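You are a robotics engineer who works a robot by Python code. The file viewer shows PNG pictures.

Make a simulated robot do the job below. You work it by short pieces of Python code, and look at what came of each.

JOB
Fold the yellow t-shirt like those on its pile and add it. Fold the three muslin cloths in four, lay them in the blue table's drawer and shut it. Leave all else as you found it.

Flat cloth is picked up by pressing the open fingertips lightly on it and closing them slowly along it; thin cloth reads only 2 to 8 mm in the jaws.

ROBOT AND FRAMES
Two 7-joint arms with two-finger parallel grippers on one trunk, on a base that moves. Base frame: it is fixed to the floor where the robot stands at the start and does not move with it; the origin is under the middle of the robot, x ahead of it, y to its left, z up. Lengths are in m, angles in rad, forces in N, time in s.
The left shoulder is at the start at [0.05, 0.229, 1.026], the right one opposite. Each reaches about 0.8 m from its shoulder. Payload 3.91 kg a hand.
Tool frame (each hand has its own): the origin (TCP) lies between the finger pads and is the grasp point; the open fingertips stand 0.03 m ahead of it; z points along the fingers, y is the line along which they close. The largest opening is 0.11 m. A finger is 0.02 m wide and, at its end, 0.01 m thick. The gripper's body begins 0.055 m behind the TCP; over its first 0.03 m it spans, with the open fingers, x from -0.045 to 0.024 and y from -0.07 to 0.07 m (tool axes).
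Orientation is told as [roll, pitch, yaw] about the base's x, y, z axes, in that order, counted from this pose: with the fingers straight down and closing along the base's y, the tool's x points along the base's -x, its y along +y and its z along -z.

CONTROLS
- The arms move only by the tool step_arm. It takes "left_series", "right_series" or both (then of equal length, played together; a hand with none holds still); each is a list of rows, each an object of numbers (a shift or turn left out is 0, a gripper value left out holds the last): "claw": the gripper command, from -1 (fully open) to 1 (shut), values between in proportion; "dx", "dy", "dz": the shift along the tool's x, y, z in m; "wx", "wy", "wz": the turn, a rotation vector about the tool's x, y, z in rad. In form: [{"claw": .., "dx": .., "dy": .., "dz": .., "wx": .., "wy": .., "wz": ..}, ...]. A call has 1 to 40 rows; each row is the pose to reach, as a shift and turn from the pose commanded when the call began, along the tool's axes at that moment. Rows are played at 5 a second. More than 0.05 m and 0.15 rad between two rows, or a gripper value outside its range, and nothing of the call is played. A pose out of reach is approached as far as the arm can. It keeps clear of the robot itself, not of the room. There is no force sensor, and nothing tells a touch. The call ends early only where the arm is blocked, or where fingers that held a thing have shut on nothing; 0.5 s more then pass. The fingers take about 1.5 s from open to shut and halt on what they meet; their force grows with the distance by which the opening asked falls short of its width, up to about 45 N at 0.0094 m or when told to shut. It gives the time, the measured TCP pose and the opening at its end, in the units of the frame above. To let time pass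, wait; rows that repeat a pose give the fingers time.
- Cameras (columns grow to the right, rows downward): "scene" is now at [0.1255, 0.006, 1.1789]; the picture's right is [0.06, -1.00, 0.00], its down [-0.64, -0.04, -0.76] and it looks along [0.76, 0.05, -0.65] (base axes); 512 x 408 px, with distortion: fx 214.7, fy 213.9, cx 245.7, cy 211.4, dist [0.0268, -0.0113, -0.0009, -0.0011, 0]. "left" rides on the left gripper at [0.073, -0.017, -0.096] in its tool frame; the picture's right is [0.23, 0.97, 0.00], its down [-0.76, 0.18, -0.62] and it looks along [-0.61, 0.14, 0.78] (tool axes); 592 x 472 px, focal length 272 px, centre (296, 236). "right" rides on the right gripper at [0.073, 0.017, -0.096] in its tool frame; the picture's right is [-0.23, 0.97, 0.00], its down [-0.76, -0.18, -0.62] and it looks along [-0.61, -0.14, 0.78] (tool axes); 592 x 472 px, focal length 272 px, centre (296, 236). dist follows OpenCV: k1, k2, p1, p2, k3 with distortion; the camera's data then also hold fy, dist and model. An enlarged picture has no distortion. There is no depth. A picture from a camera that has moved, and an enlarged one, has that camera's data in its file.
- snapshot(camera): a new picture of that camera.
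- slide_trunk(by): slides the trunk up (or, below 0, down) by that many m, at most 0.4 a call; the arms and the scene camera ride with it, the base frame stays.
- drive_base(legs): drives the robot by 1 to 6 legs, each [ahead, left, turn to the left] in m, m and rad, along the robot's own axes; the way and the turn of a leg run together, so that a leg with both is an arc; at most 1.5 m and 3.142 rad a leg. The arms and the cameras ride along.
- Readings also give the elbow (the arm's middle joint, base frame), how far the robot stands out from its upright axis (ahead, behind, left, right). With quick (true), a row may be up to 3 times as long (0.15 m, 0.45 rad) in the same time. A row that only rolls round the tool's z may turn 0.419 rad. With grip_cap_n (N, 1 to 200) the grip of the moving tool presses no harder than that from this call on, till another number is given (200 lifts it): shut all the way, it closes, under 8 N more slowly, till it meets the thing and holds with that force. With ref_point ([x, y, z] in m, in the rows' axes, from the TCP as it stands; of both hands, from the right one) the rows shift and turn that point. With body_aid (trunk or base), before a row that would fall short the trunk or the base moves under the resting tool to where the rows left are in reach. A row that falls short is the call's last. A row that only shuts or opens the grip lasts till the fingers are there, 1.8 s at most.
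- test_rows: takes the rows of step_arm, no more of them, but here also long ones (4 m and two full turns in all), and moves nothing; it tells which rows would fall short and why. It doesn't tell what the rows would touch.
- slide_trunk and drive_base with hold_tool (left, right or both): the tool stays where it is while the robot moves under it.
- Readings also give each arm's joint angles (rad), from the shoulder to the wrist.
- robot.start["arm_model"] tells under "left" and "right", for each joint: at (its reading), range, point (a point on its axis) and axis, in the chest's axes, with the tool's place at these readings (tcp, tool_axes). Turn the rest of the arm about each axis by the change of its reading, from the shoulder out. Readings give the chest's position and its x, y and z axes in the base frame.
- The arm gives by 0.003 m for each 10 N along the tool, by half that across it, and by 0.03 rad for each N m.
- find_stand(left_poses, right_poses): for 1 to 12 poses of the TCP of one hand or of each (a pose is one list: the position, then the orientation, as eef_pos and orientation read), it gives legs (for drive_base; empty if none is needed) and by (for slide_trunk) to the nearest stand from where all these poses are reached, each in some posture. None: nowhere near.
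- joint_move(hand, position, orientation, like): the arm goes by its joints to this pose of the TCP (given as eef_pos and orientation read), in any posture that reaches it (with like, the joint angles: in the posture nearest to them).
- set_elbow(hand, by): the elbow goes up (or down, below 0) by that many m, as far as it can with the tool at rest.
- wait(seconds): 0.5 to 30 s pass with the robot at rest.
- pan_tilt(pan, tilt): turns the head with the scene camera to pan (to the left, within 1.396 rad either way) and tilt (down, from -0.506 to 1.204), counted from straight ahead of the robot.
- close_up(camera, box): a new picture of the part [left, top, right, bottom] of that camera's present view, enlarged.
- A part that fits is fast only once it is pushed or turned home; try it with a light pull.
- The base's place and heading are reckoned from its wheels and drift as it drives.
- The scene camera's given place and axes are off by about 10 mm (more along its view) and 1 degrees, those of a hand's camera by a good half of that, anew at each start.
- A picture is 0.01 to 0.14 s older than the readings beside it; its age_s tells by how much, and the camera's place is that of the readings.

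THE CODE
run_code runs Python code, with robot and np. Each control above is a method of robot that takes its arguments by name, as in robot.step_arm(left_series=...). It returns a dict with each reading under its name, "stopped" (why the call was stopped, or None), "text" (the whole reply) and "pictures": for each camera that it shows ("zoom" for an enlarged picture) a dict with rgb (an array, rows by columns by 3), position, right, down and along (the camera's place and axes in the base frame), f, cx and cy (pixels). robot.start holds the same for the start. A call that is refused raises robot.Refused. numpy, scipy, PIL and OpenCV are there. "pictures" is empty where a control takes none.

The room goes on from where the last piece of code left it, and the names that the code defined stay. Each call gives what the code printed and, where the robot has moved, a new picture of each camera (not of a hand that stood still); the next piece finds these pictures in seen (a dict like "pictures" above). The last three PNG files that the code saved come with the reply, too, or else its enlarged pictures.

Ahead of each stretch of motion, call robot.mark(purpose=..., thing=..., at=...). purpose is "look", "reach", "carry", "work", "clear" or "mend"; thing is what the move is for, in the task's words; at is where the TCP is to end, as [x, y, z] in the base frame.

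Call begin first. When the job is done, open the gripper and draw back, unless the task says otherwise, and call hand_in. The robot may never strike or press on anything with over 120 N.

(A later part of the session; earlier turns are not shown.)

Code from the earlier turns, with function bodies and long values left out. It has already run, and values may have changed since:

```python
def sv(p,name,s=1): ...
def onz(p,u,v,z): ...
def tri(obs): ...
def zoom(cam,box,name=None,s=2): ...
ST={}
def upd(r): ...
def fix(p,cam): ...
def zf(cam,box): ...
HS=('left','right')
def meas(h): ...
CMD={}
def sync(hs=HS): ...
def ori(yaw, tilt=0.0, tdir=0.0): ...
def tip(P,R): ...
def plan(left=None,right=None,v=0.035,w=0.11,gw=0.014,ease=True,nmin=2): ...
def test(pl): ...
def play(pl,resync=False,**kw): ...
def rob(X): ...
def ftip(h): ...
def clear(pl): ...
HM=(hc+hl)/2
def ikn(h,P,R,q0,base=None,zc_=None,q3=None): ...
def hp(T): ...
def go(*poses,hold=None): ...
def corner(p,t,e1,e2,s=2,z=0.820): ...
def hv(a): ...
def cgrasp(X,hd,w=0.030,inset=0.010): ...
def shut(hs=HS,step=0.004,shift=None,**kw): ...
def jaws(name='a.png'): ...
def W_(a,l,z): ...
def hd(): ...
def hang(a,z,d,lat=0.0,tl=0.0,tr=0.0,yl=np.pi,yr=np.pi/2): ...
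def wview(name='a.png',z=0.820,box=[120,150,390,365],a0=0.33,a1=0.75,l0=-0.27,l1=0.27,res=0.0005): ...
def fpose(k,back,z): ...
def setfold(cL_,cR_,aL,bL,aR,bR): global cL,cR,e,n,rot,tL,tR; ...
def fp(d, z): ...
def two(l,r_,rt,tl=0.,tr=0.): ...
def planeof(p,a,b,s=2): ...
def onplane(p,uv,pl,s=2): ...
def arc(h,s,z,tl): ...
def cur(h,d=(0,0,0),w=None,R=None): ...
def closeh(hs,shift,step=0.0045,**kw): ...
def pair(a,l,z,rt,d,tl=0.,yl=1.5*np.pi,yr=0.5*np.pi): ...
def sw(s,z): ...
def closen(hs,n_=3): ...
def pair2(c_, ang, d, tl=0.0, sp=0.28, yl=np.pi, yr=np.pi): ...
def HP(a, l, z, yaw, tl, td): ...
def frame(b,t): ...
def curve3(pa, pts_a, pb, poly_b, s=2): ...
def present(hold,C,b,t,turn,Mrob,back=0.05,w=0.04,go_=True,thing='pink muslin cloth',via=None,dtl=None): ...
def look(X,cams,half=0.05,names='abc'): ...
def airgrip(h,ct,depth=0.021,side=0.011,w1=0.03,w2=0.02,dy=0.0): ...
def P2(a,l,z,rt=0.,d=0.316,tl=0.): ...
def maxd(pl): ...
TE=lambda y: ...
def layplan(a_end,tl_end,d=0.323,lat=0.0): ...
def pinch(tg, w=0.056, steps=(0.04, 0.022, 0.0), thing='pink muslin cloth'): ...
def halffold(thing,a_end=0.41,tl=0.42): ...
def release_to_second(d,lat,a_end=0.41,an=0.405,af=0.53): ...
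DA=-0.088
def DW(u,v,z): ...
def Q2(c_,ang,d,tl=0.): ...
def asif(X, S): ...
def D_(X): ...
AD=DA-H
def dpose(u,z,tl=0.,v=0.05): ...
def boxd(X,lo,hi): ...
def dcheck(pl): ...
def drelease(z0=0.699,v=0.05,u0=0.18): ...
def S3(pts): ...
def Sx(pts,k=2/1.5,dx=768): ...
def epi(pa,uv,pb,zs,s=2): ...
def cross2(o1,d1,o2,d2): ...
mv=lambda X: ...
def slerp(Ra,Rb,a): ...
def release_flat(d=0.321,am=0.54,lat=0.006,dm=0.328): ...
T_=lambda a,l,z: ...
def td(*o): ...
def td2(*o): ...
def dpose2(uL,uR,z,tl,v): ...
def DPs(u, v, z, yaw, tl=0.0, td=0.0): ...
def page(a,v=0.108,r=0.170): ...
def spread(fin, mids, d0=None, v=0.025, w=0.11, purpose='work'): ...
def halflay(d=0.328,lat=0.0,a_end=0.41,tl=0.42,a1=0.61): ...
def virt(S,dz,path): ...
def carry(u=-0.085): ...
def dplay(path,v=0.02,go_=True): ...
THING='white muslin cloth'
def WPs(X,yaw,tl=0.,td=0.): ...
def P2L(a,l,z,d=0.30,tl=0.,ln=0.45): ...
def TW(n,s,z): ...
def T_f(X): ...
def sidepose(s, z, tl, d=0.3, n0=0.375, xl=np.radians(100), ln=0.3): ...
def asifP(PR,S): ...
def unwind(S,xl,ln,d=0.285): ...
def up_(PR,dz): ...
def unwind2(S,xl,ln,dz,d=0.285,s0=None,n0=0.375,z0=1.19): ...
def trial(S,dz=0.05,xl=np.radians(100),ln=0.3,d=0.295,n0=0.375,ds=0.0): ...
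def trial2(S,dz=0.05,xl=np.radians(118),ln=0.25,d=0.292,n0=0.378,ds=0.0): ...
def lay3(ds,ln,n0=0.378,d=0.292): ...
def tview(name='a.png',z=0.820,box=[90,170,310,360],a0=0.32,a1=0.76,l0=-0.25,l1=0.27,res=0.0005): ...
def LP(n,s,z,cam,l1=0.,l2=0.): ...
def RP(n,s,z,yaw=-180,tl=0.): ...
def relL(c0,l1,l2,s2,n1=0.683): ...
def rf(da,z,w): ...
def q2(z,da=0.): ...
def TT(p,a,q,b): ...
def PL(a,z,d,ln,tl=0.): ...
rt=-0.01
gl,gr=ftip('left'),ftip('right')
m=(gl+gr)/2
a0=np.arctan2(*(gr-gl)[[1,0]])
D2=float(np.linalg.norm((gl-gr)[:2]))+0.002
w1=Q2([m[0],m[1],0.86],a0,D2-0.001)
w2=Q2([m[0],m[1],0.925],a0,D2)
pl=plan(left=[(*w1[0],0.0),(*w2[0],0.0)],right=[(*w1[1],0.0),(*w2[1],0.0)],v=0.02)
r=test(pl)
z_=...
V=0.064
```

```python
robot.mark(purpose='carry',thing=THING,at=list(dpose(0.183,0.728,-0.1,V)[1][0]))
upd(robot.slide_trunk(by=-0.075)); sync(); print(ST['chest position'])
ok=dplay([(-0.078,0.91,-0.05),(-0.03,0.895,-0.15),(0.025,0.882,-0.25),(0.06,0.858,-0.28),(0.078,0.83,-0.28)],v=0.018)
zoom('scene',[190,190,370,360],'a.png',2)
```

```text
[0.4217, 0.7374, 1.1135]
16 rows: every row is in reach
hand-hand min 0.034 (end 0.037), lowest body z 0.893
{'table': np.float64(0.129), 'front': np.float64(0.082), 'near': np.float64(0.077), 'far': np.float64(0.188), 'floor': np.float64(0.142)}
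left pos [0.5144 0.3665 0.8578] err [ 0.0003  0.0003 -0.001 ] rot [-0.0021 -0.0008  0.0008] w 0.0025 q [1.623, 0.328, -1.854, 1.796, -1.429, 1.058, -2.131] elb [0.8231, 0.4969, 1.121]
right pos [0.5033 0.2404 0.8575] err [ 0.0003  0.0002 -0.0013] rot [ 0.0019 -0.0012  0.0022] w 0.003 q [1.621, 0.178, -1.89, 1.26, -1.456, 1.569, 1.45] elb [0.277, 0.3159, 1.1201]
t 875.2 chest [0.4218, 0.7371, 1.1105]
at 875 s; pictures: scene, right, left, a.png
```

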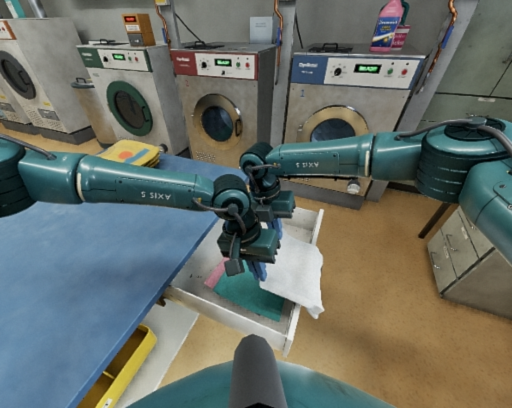

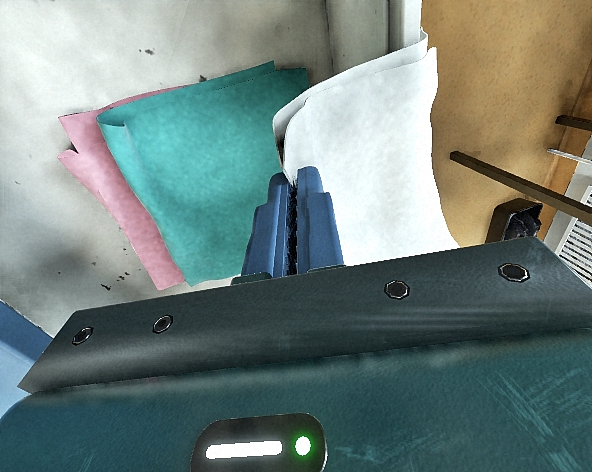

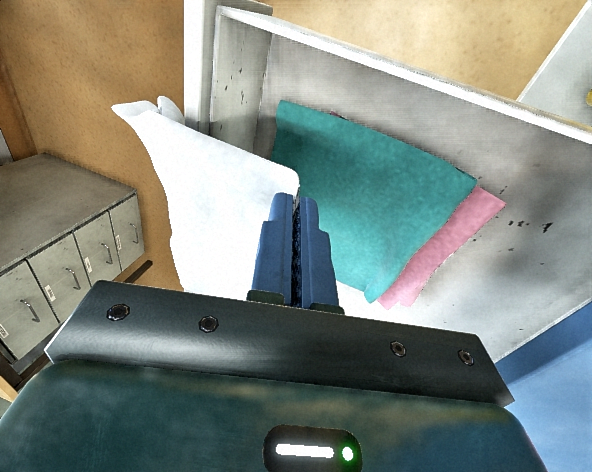

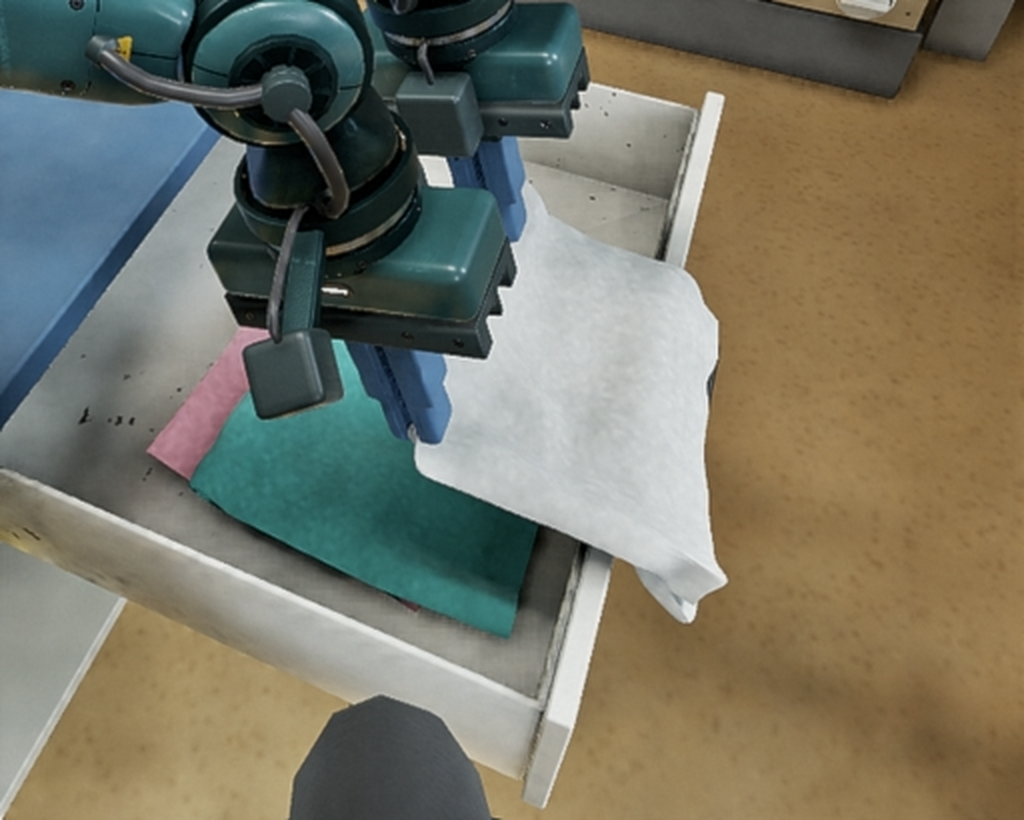

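```python
ok=dplay([(0.096,0.812,-0.28),(0.12,0.802,-0.26),(0.143,0.795,-0.22)],v=0.011)
zoom('scene',[190,210,350,360],'a.png',2)
```

```text
9 rows: every row is in reach
hand-hand min 0.037 (end 0.037), lowest body z 0.863
{'table': np.float64(0.063), 'front': np.float64(0.083), 'near': np.float64(0.06), 'far': np.float64(0.16), 'floor': np.float64(0.107)}
left pos [0.578  0.3612 0.8232] err [ 0.0008  0.0006 -0.0011] rot [-0.     -0.      0.0028] w 0.0025 q [1.587, 0.445, -1.916, 1.78, -1.485, 1.061, -2.248] elb [0.8532, 0.5188, 1.1082]
right pos [0.5664 0.235  0.8226] err [ 0.0004  0.0004 -0.0017] rot [0.0044 0.0046 0.0012] w 0.003 q [1.518, -0.03, -1.88, 0.948, -1.475, 1.511, 1.367] elb [0.3381, 0.335, 1.0879]
t 877.8 chest [0.4218, 0.7371, 1.1105]
at 878 s; pictures: scene, right, left, a.png
```

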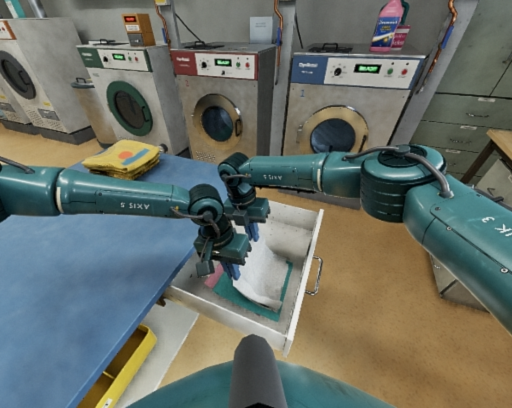

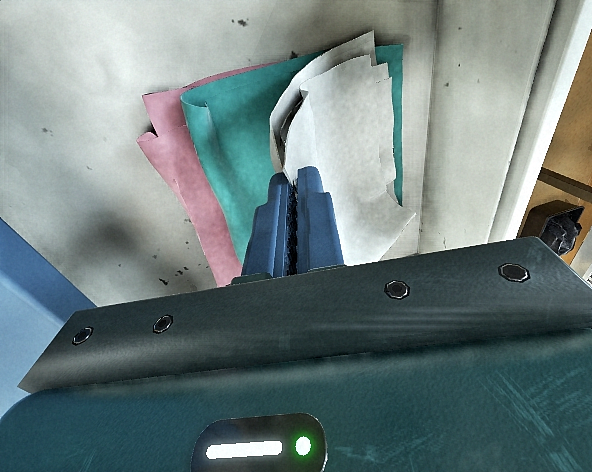

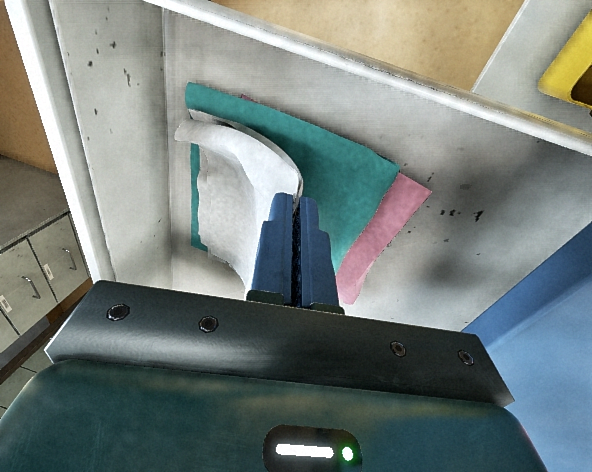

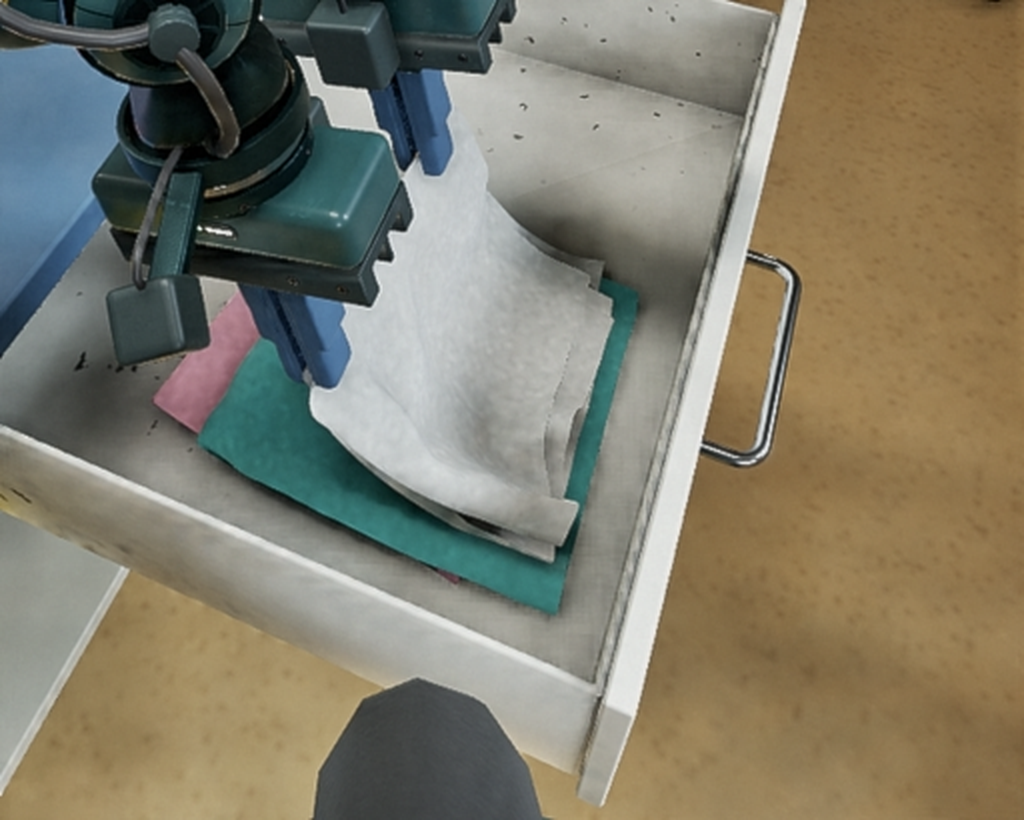

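```python
zr=zf('right',[255,15,435,175]); sv(zr,'a.png',2); zl=zf('left',[155,85,335,285]); sv(zl,'b.png',2)
pr_=fix(robot.snapshot(camera='right')['pictures']['right'],'right')
for n,(u,v) in dict(bottom=(373,31),top=(369,55),inner=(387,64),teal=(402,44)).items(): print(n,D_(onz(pr_,u,v,0.70)))
```

```text
bottom [ 0.0545 -0.0473  0.7   ]
top [ 0.0585 -0.0339  0.7   ]
inner [ 0.0448 -0.0246  0.7   ]
teal [ 0.0327 -0.0343  0.7   ]
at 878 s; pictures: a.png, b.png
```

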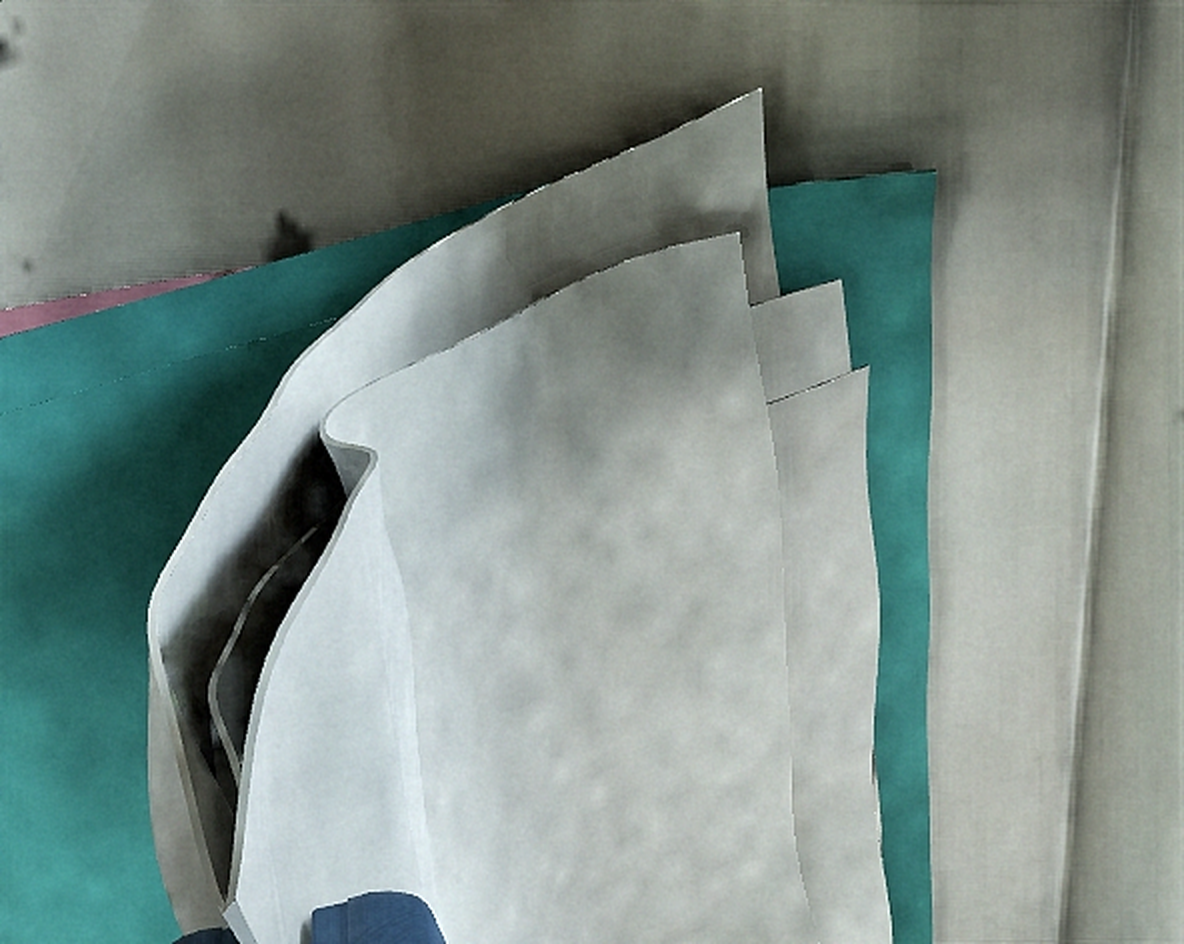

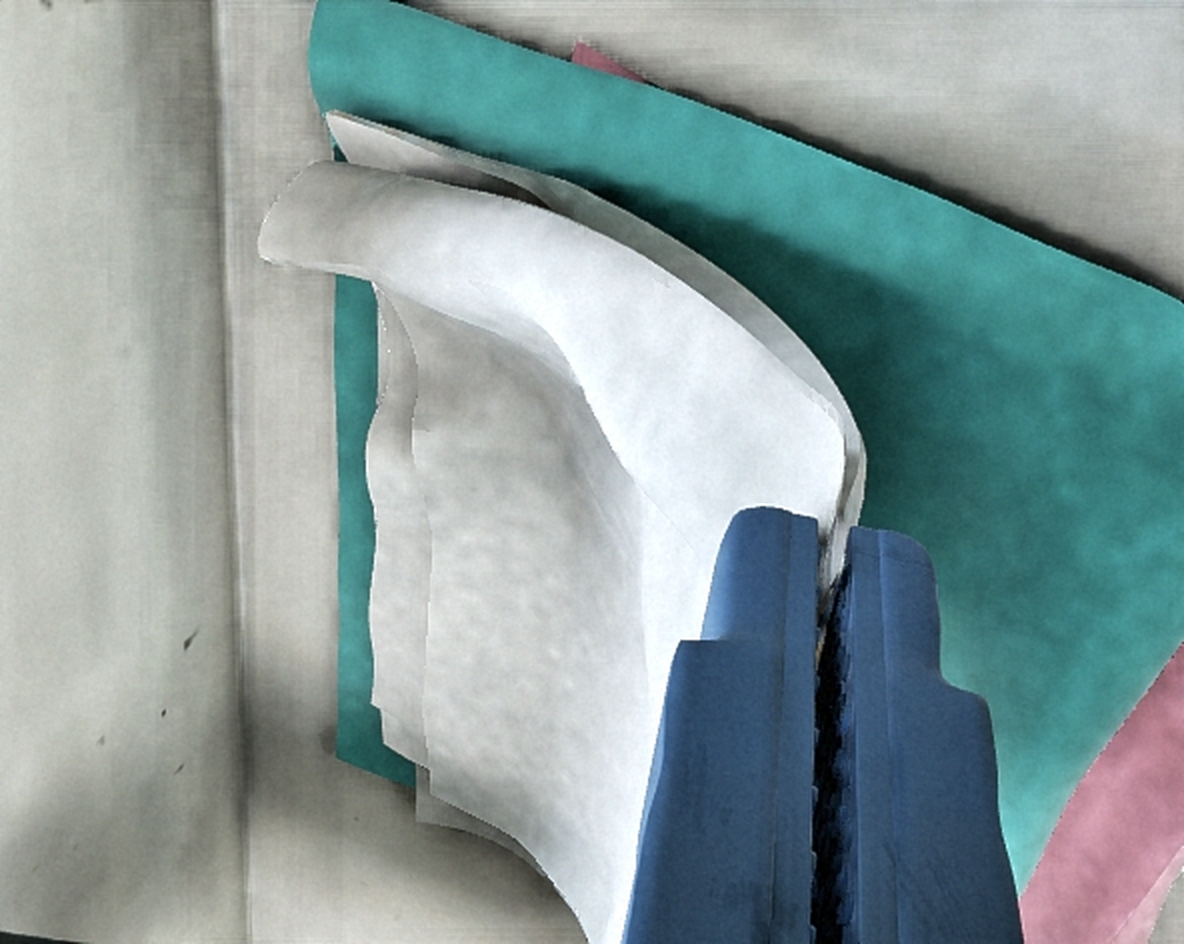

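```python
ok=dplay([(0.162,0.768,-0.17),(0.18,0.742,-0.09),(0.19,0.727,-0.03)],v=0.014)
zoom('scene',[190,220,330,350],'a.png',2); zoom('right',[200,15,520,270],'b.png',2)
```

```text
8 rows: every row is in reach
hand-hand min 0.037 (end 0.037), lowest body z 0.810
{'table': np.float64(0.012), 'front': np.float64(0.13), 'near': np.float64(0.055), 'far': np.float64(0.113), 'floor': np.float64(0.042)}
left pos [0.6185 0.3576 0.7559] err [ 0.0002  0.0006 -0.0011] rot [0.0032 0.0017 0.0028] w 0.0025 q [1.52, 0.389, -2.054, 1.682, -1.662, 1.054, -2.21] elb [0.8401, 0.5101, 1.0899]
right pos [0.6073 0.2317 0.7558] err [ 0.0001  0.0007 -0.0012] rot [0.0023 0.0028 0.0002] w 0.003 q [1.361, -0.103, -1.869, 0.775, -1.529, 1.262, 1.295] elb [0.3571, 0.351, 1.0449]
t 880.0 chest [0.4218, 0.7371, 1.1143]
at 880 s; pictures: scene, right, left, a.png, b.png
```

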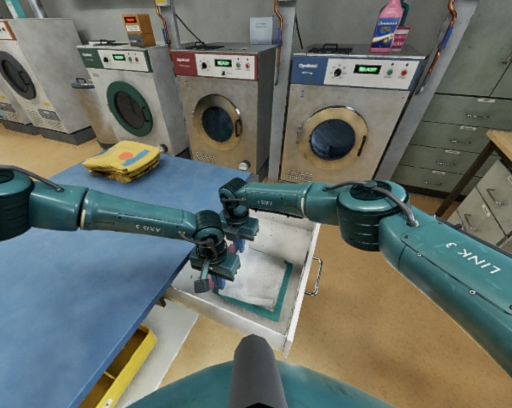

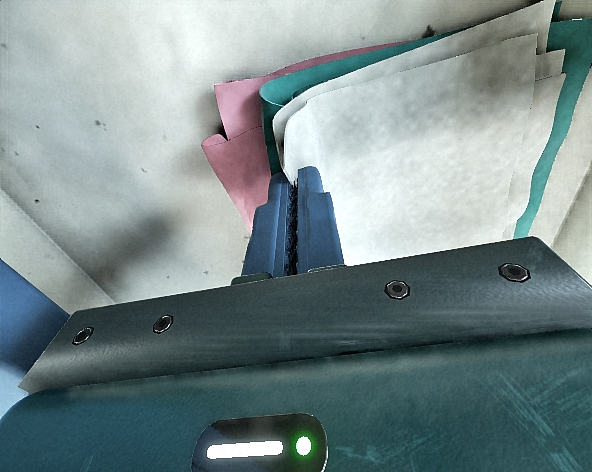

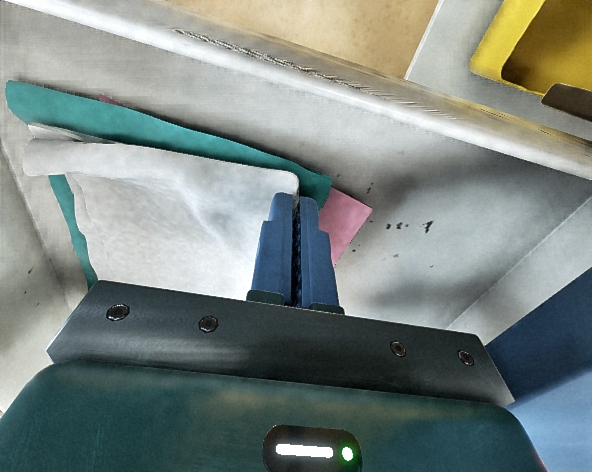

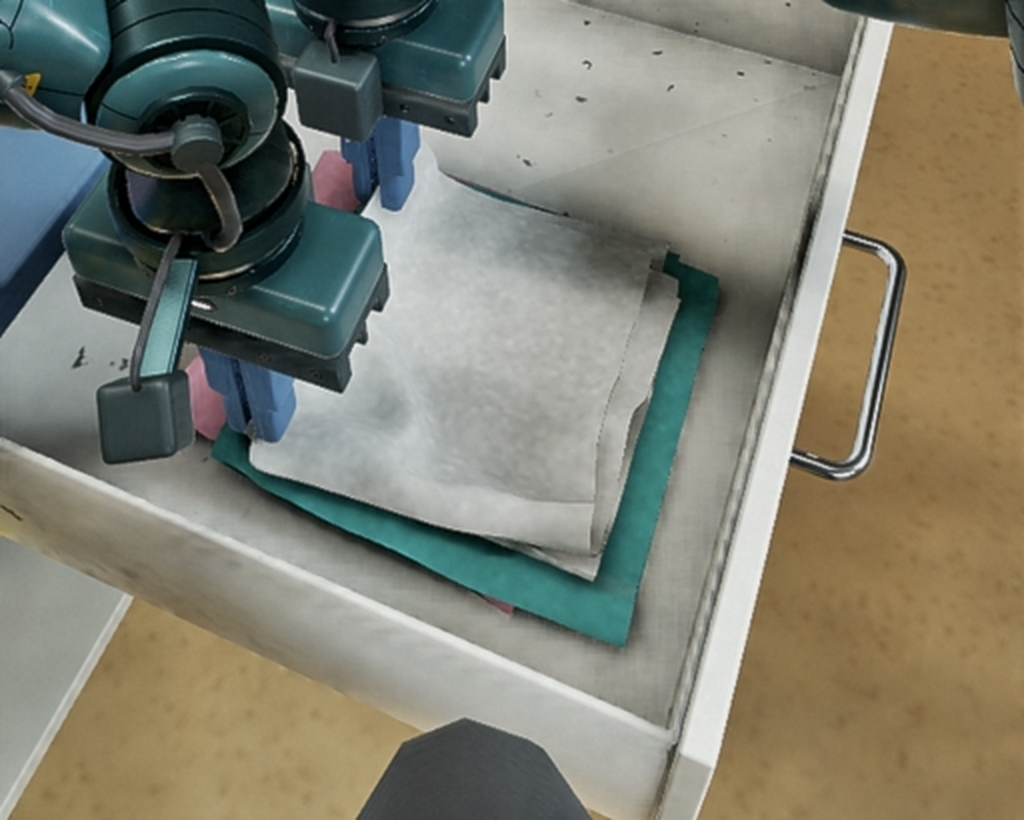

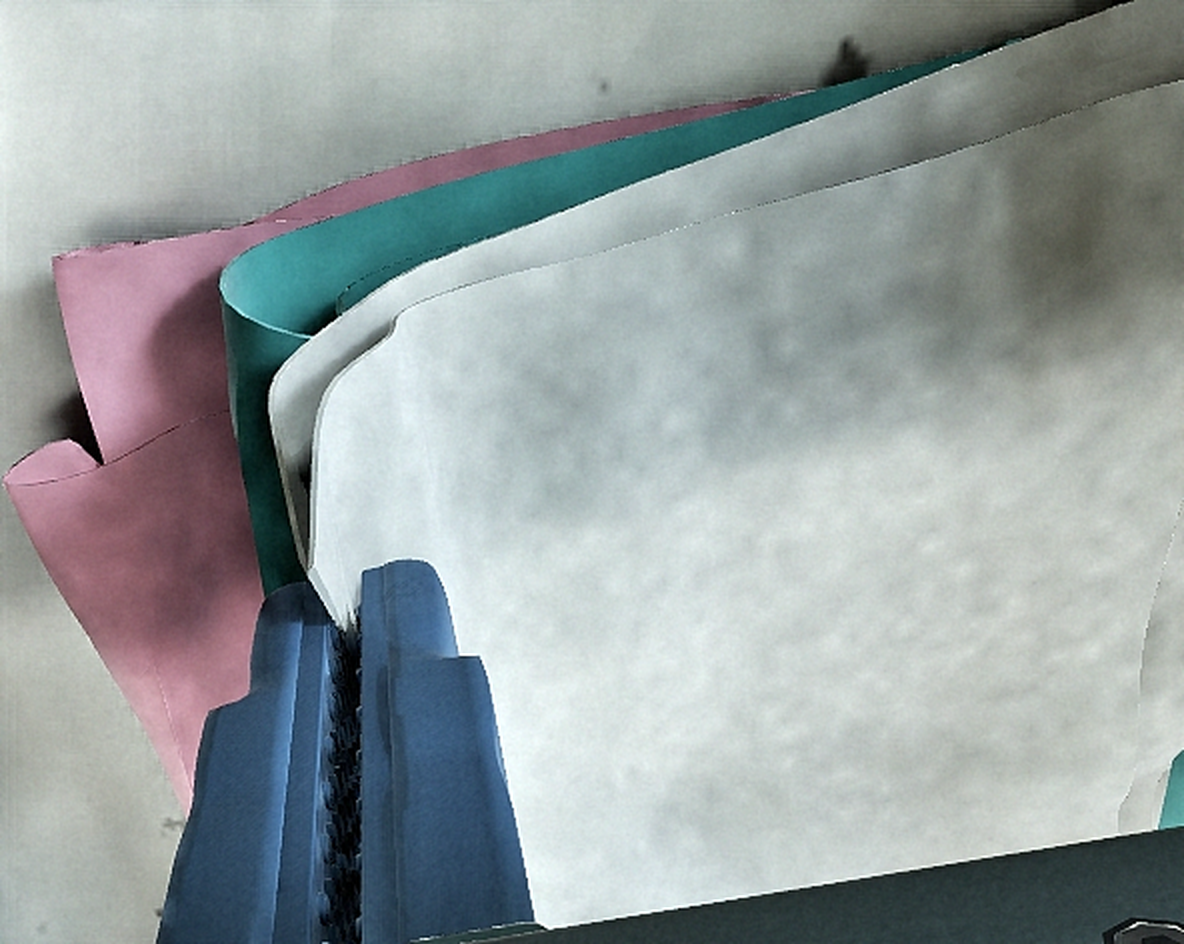

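```python
wp=[(dpose(0.2,0.727,0.07,V),0.022),(dpose(0.217,0.731,0.22,V),0.026),(dpose(0.214,0.765,0.21,V),0.03),(dpose(0.197,0.86,0.08,V),0.035)]
pl=plan(left=[(*w[0],g) for w,g in wp],right=[(*w[1],g) for w,g in wp],v=0.024,gw=0.008); r=test(pl); c_=clear(pl); d=dcheck(pl)
if 'every row' in r['text'] and c_>0.02 and d>0.007:
    robot.mark(purpose='clear',thing=THING,at=list(wp[-1][0][1][0])); play(pl)
    zoom('scene',[190,220,330,350],'a.png',2); zoom('right',[230,0,490,210],'b.png',2); zoom('left',[60,30,340,255],'c.png',2)
```

```text
12 rows: every row is in reach
hand-hand min 0.037 (end 0.037), lowest body z 0.800
{'table': np.float64(0.01), 'front': np.float64(0.129), 'near': np.float64(0.05), 'far': np.float64(0.109), 'floor': np.float64(0.04)}
left pos [0.6227 0.3577 0.8896] err [ 0.0007  0.001  -0.0003] rot [0.0001 0.001  0.0018] w 0.034 q [1.796, 0.419, -1.946, 1.829, -1.482, 1.312, -2.169] elb [0.8451, 0.519, 1.1709]
right pos [0.6111 0.2303 0.8889] err [ 0.0002 -0.0003 -0.001 ] rot [ 0.0018 -0.0022 -0.0028] w 0.035 q [1.597, 0.061, -1.745, 1.086, -1.452, 1.349, 1.408] elb [0.3119, 0.3249, 1.1179]
t 882.8 chest [0.4219, 0.7373, 1.1137]
at 883 s; pictures: scene, right, left, a.png, b.png, c.png
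```

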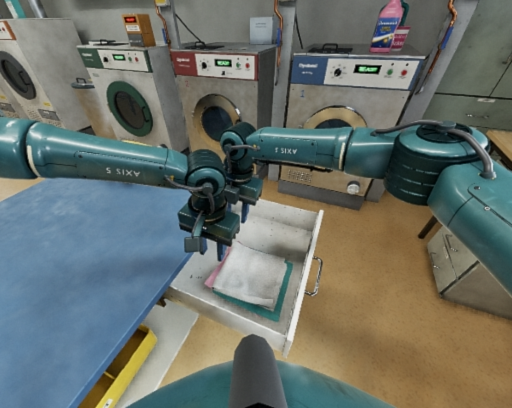

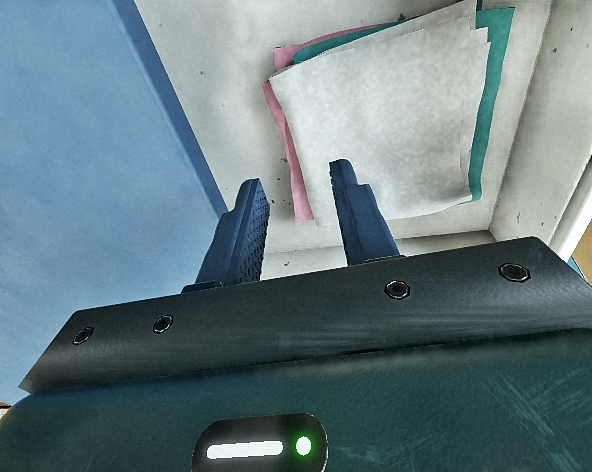

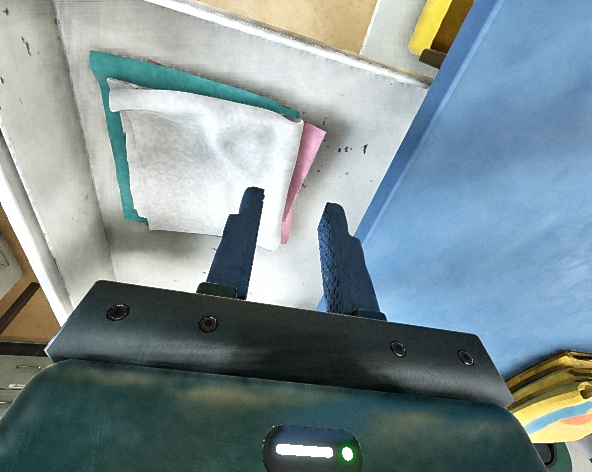

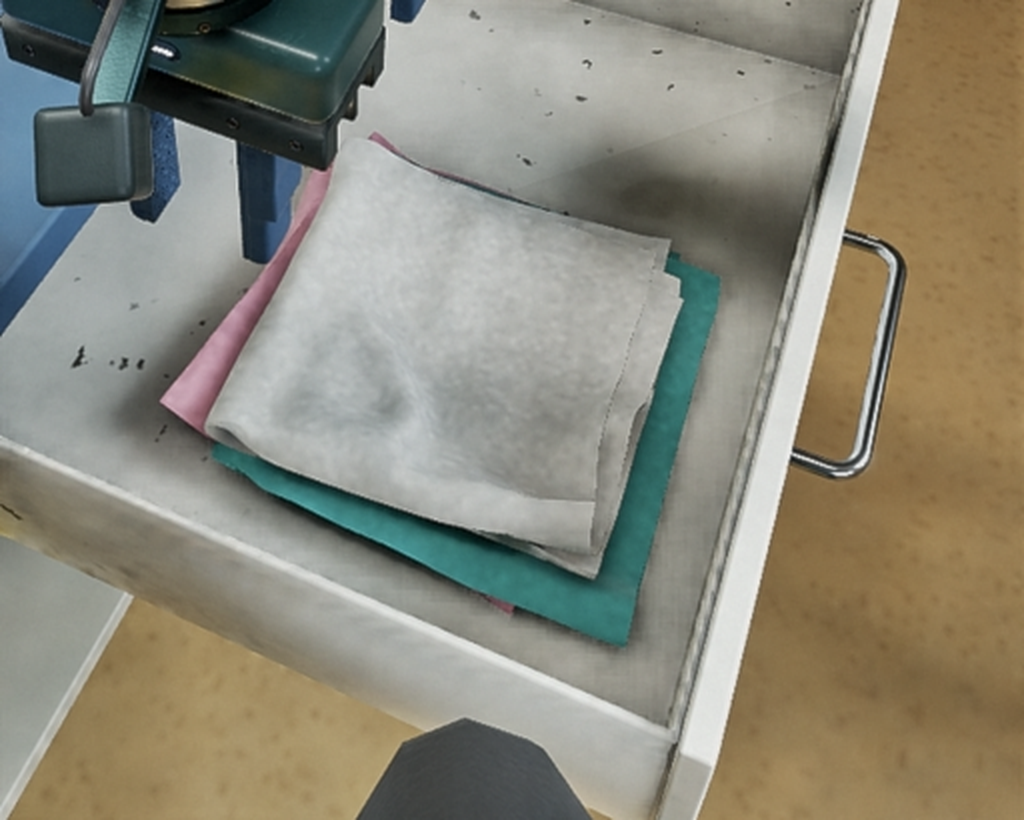

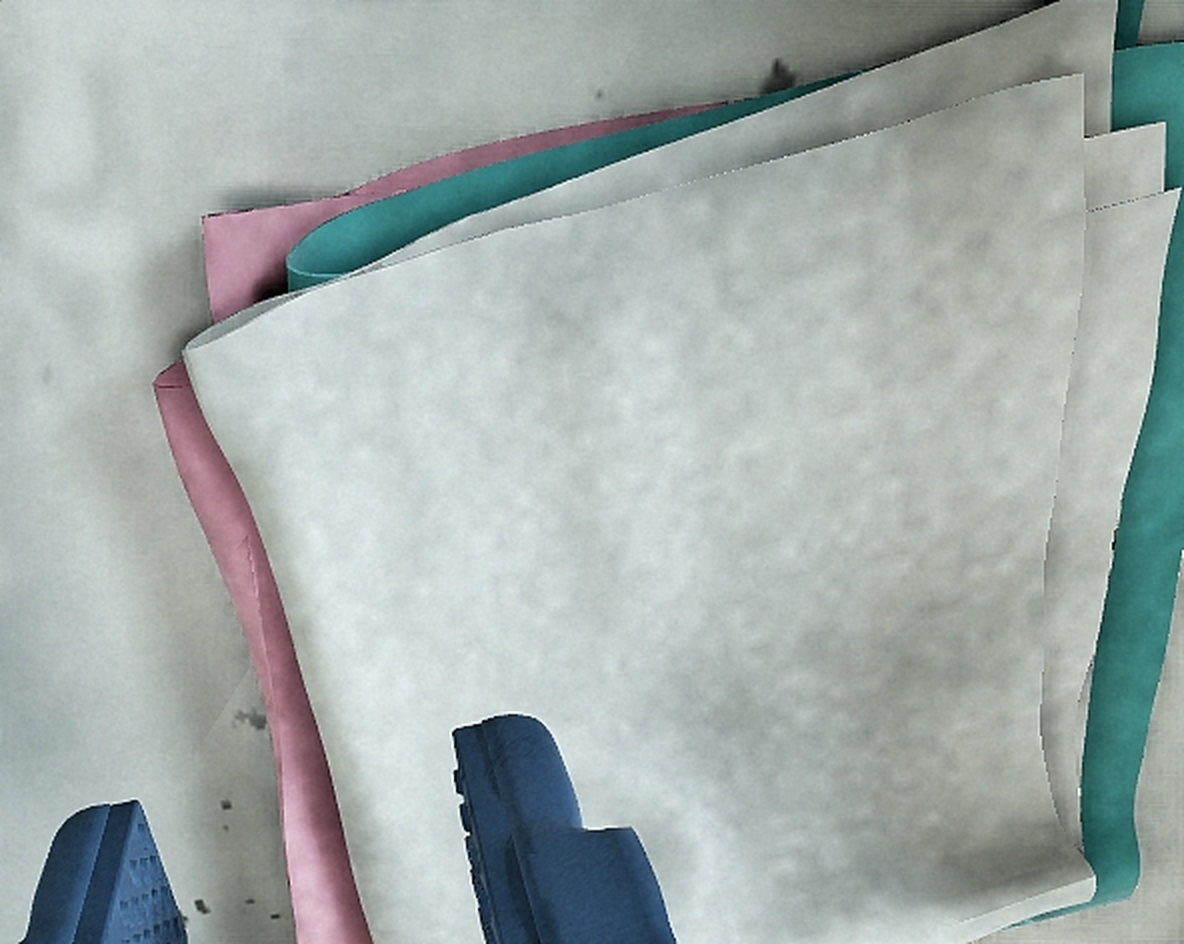

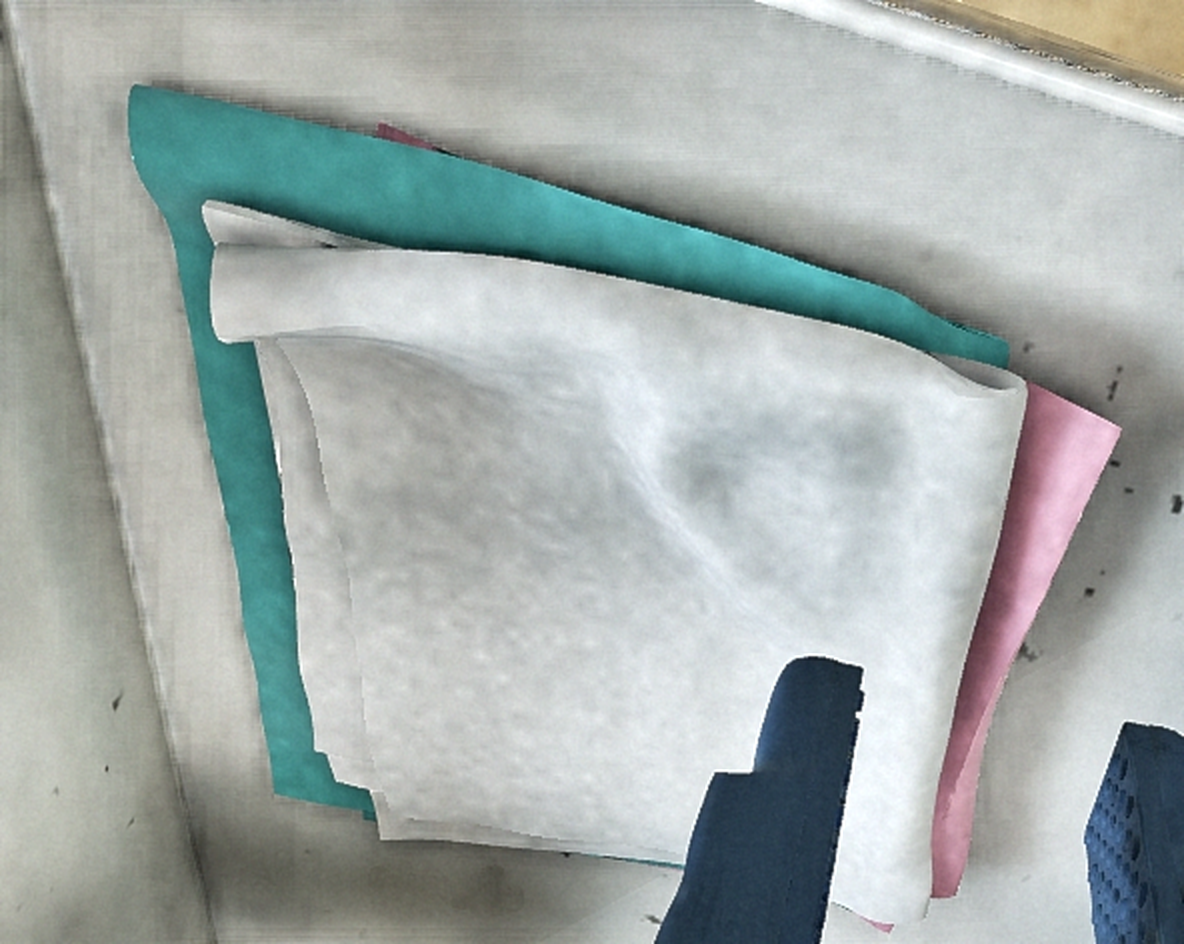

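```python
zs=zf('scene',[190,220,330,350]); zr=zf('right',[230,0,490,210]); zl=zf('left',[60,30,340,255])
def T3(*o):
    X,e=tri([(p,u/2,v/2) for p,u,v in o]); return D_(X),np.round(e,4)
print('far fold corner',T3((zr,188,350),(zl,925,915),(zs,352,140)))
print('near fold corner',T3((zl,1025,388),(zs,209,424)))
print('near roll',T3((zl,220,342),(zs,592,503),(zr,1093,878)))
print('far top corner',T3((zr,1082,75),(zs,655,250)))
print('near low corner',T3((zl,204,202),(zs,596,579)))
print('teal corner',T3((zl,132,86),(zs,625,645)))
print(ST['robot x, y, heading'],ST['stands out'],ST['trunk travel left (down, up)'])
```

```text
far fold corner (array([ 0.2243, -0.0337,  0.7133]), array([0.0026, 0.0008, 0.003 ]))
near fold corner (array([0.2134, 0.1363, 0.7181]), array([0.0007, 0.0007]))
near roll (array([0.0489, 0.1142, 0.729 ]), array([0.002 , 0.0007, 0.0018]))
far top corner (array([ 0.0598, -0.0363,  0.696 ]), array([0.0011, 0.0011]))
near low corner (array([0.0399, 0.1347, 0.7103]), array([0.0005, 0.0005]))
teal corner (array([0.023 , 0.1492, 0.6956]), array([0.0001, 0.0001]))
[0.4238, 0.7354, -1.261] [0.63, 0.3, 0.4, 0.3] [-0.334, 0.169]
at 883 s; pictures: 1256_zoom.png, 1257_zoom.png, 1258_zoom.png
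```

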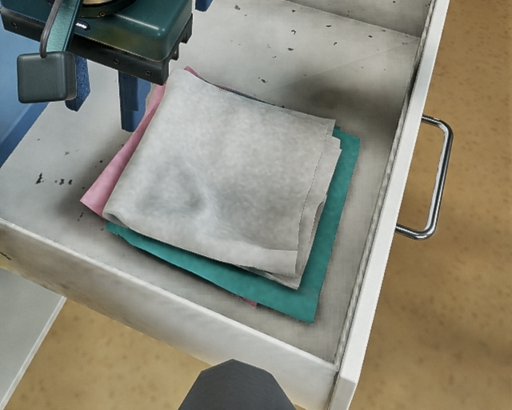

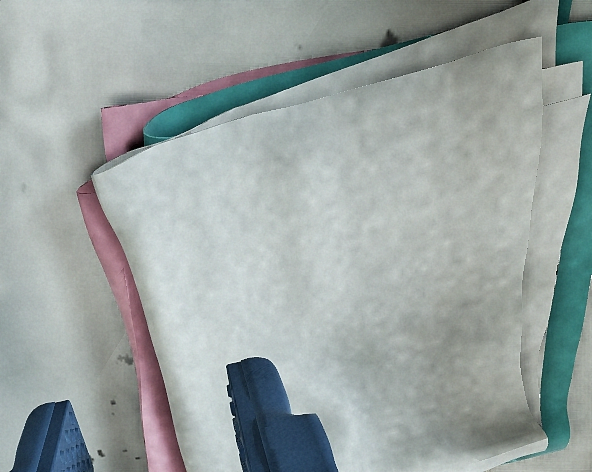

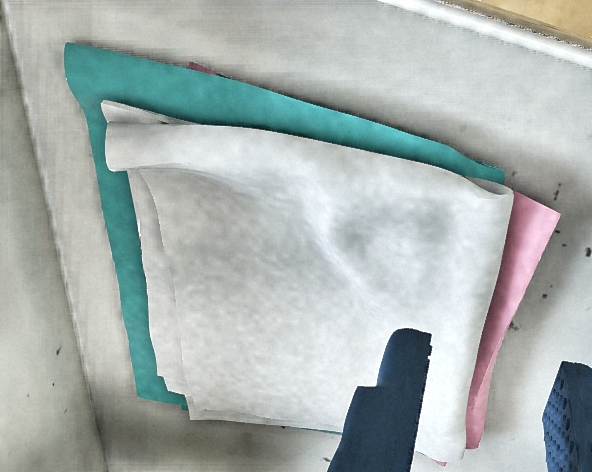

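```python
za=zf('scene',[265,195,345,275]); sv(za,'a.png',2); zb=zf('scene',[255,275,335,365]); sv(zb,'b.png',2); zc=zf('scene',[130,255,220,345]); sv(zc,'c.png',2)
print(HM if 'HM' in globals() else None, D_(np.array([0.677,0.221,0.728])))
```

```text
[0.6774 0.2209 0.7278] [ 0.2613 -0.003   0.728 ]
at 883 s; pictures: a.png, b.png, c.png
```

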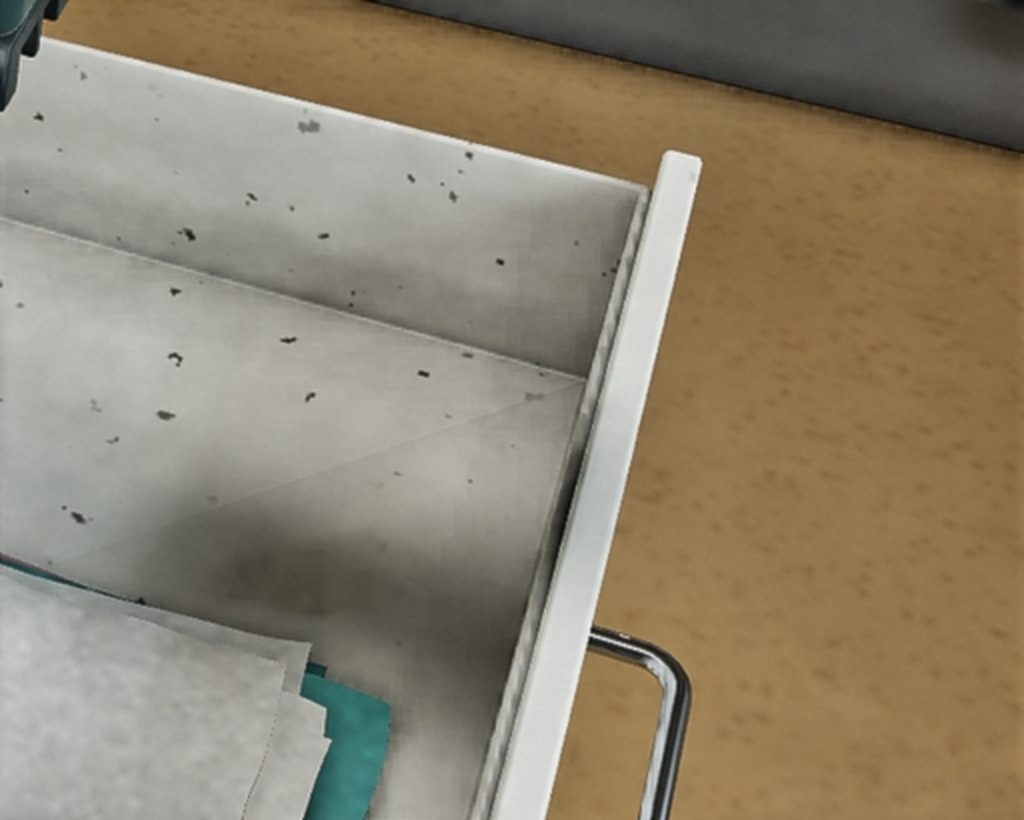

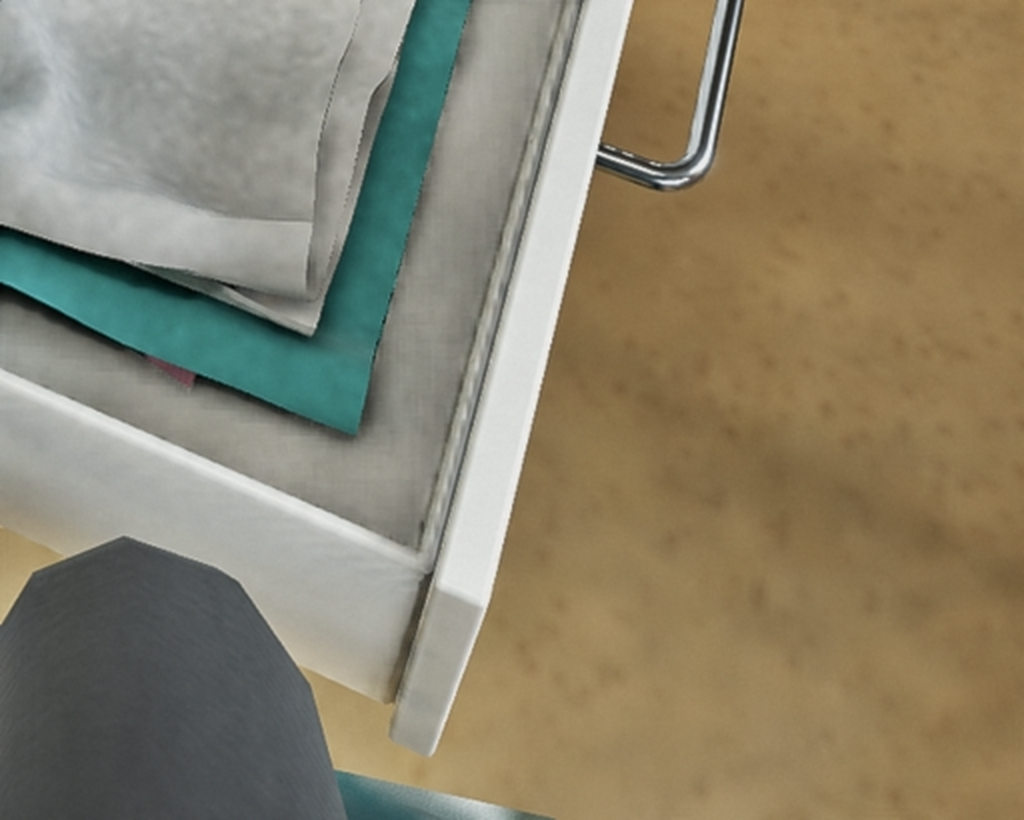

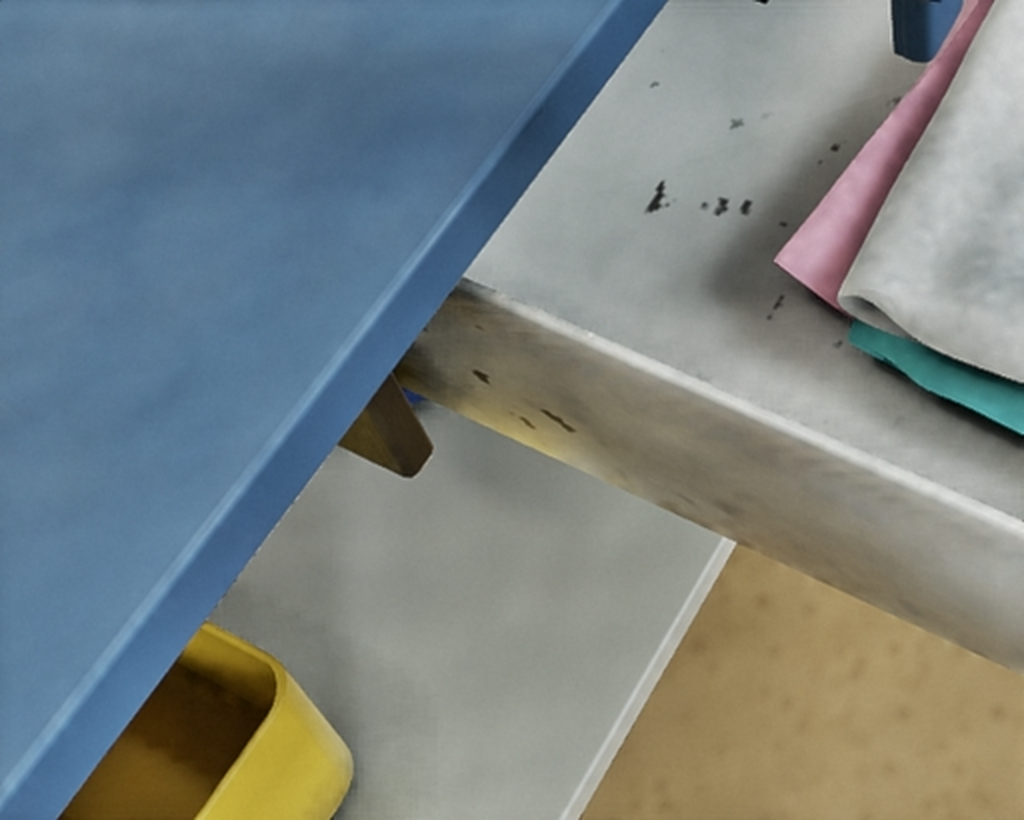

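```python
print('front outer far',D_(onz(za,702/2,158/2,0.79)),'near',D_(onz(zb,488/2,600/2,0.79)),'bottom',[D_(onz(zb,433/2,757/2,z)) for z in (0.66,0.68)])
print('handle',D_(onz(za,680/2,690/2,0.727)),D_(onz(zb,697/2,165/2,0.727)))
print('table edge',D_(onz(zc,615/2,2/2,0.818)),D_(onz(zc,5/2,805/2,0.818)))
VP=0.105; ZP=0.728
def PP(u,v=VP,z=ZP,tl=1.15,cam=0.): 
    R=ori(DA+cam+np.pi,tl,DA); return tip(DW(u,v,z),R),R
Lrest=HP(0.40,0.27,0.97,0.35,0.15,0)
Rw=[(*PP(0.10,0.0,0.895,0.25,-1.25),0.025),(*PP(-0.01,0.04,0.885,0.65,-0.6),0.012),(*PP(-0.068,0.095,0.81,1.05,-0.1),0.0),(*PP(-0.062,VP,0.738),0.0),(*PP(-0.036),0.0)]
Lw=[(*HP(*(rob(ftip('left'))+np.array([0,0.04,0.035])),-0.3,0.05,0),0.05),(*HP(0.41,0.16,0.93,0.0,0.1,0),0.07),(*HP(0.40,0.23,0.96,0.25,0.15,0),0.08),(*Lrest,0.08),(*Lrest,0.08)]
print(rob(ftip('left')),np.degrees(AD-hd()))
plA=plan(left=Lw,right=Rw,v=0.03,w=0.12); r=test(plA); clear(plA); dcheck(plA)
plB=plan(right=[w[:2] for w in Rw]+[PP(0.1),PP(0.29)],v=0.04,w=0.14); r=test(plB)
```

```text
front outer far [-0.0251 -0.2041  0.79  ] near [-0.0144  0.2103  0.79  ] bottom [array([-0.0159,  0.2054,  0.66  ]), array([-0.015 ,  0.2111,  0.68  ])]
handle [-0.0514 -0.0448  0.727 ] [-0.0482  0.0572  0.727 ]
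table edge [0.2766 0.1261 0.818 ] [0.2807 0.3402 0.818 ]
[0.4221 0.0755 0.86  ] -22.792050631154446
21 rows: every row is in reach
hand-hand min 0.036 (end 0.432), lowest body z 0.722
{'table': np.float64(0.063), 'front': np.float64(0.008), 'near': np.float64(0.084), 'far': np.float64(0.201), 'floor': np.float64(0.052)}
25 rows: every row is in reach
at 883 s; pictures: scene
```

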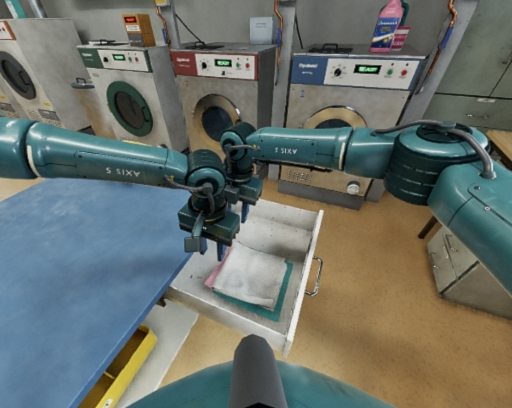

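```python
robot.mark(purpose='reach',thing="blue table's drawer",at=list(PP(-0.036)[0])); play(plA)
def pv(u): return VP-0.023*(u+0.036)
pl=plan(right=[PP(-0.015,pv(-0.015)),PP(0.12,pv(0.12)),PP(0.265,pv(0.265))],v=0.017); r=test(pl)
P_,R_=meas('right'); print('tip',D_(P_+0.03*R_[:,2]))
if 'every row' in r['text'] and np.linalg.norm(P_-CMD['right'][0])<0.004:
    robot.mark(purpose='work',thing="blue table's drawer",at=list(PP(0.292,pv(0.292))[0])); play(pl)
    P_,R_=meas('right'); print('tip',D_(P_+0.03*R_[:,2]),'cmd',D_(ftip('right')))
    zoom('scene',[140,190,300,330],'a.png',2)
```

```text
left pos [0.8015 0.4419 0.9992] err [-0.      0.0009 -0.0005] rot [-0.0003  0.0001  0.0013] w 0.08 q [2.087, 1.159, -1.908, 2.138, -1.449, 1.496, -1.834] elb [0.9568, 0.721, 1.1779]
right pos [0.3629 0.3578 0.7396] err [-0.0002  0.0006 -0.0007] rot [ 0.0052  0.0025 -0.0046] w 0.0 q [0.482, 1.187, -1.361, 1.901, -0.171, 0.297, -2.248] elb [-0.0288, 0.4741, 0.997]
t 887.5 chest [0.4216, 0.7371, 1.1144]
20 rows: every row is in reach
tip [-0.0363  0.1056  0.7273]
right pos [0.6563 0.3244 0.7396] err [-0.006   0.0006 -0.0007] rot [ 0.0054  0.0045 -0.0057] w 0.0 q [0.977, 0.337, -1.737, 1.428, -0.18, -0.075, -1.897] elb [0.213, 0.3612, 0.9439]
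t 891.9 chest [0.4209, 0.7375, 1.1144]
tip [0.2589 0.098  0.7272] cmd [0.265  0.0981 0.728 ]
at 892 s; pictures: scene, right, left, a.png
```

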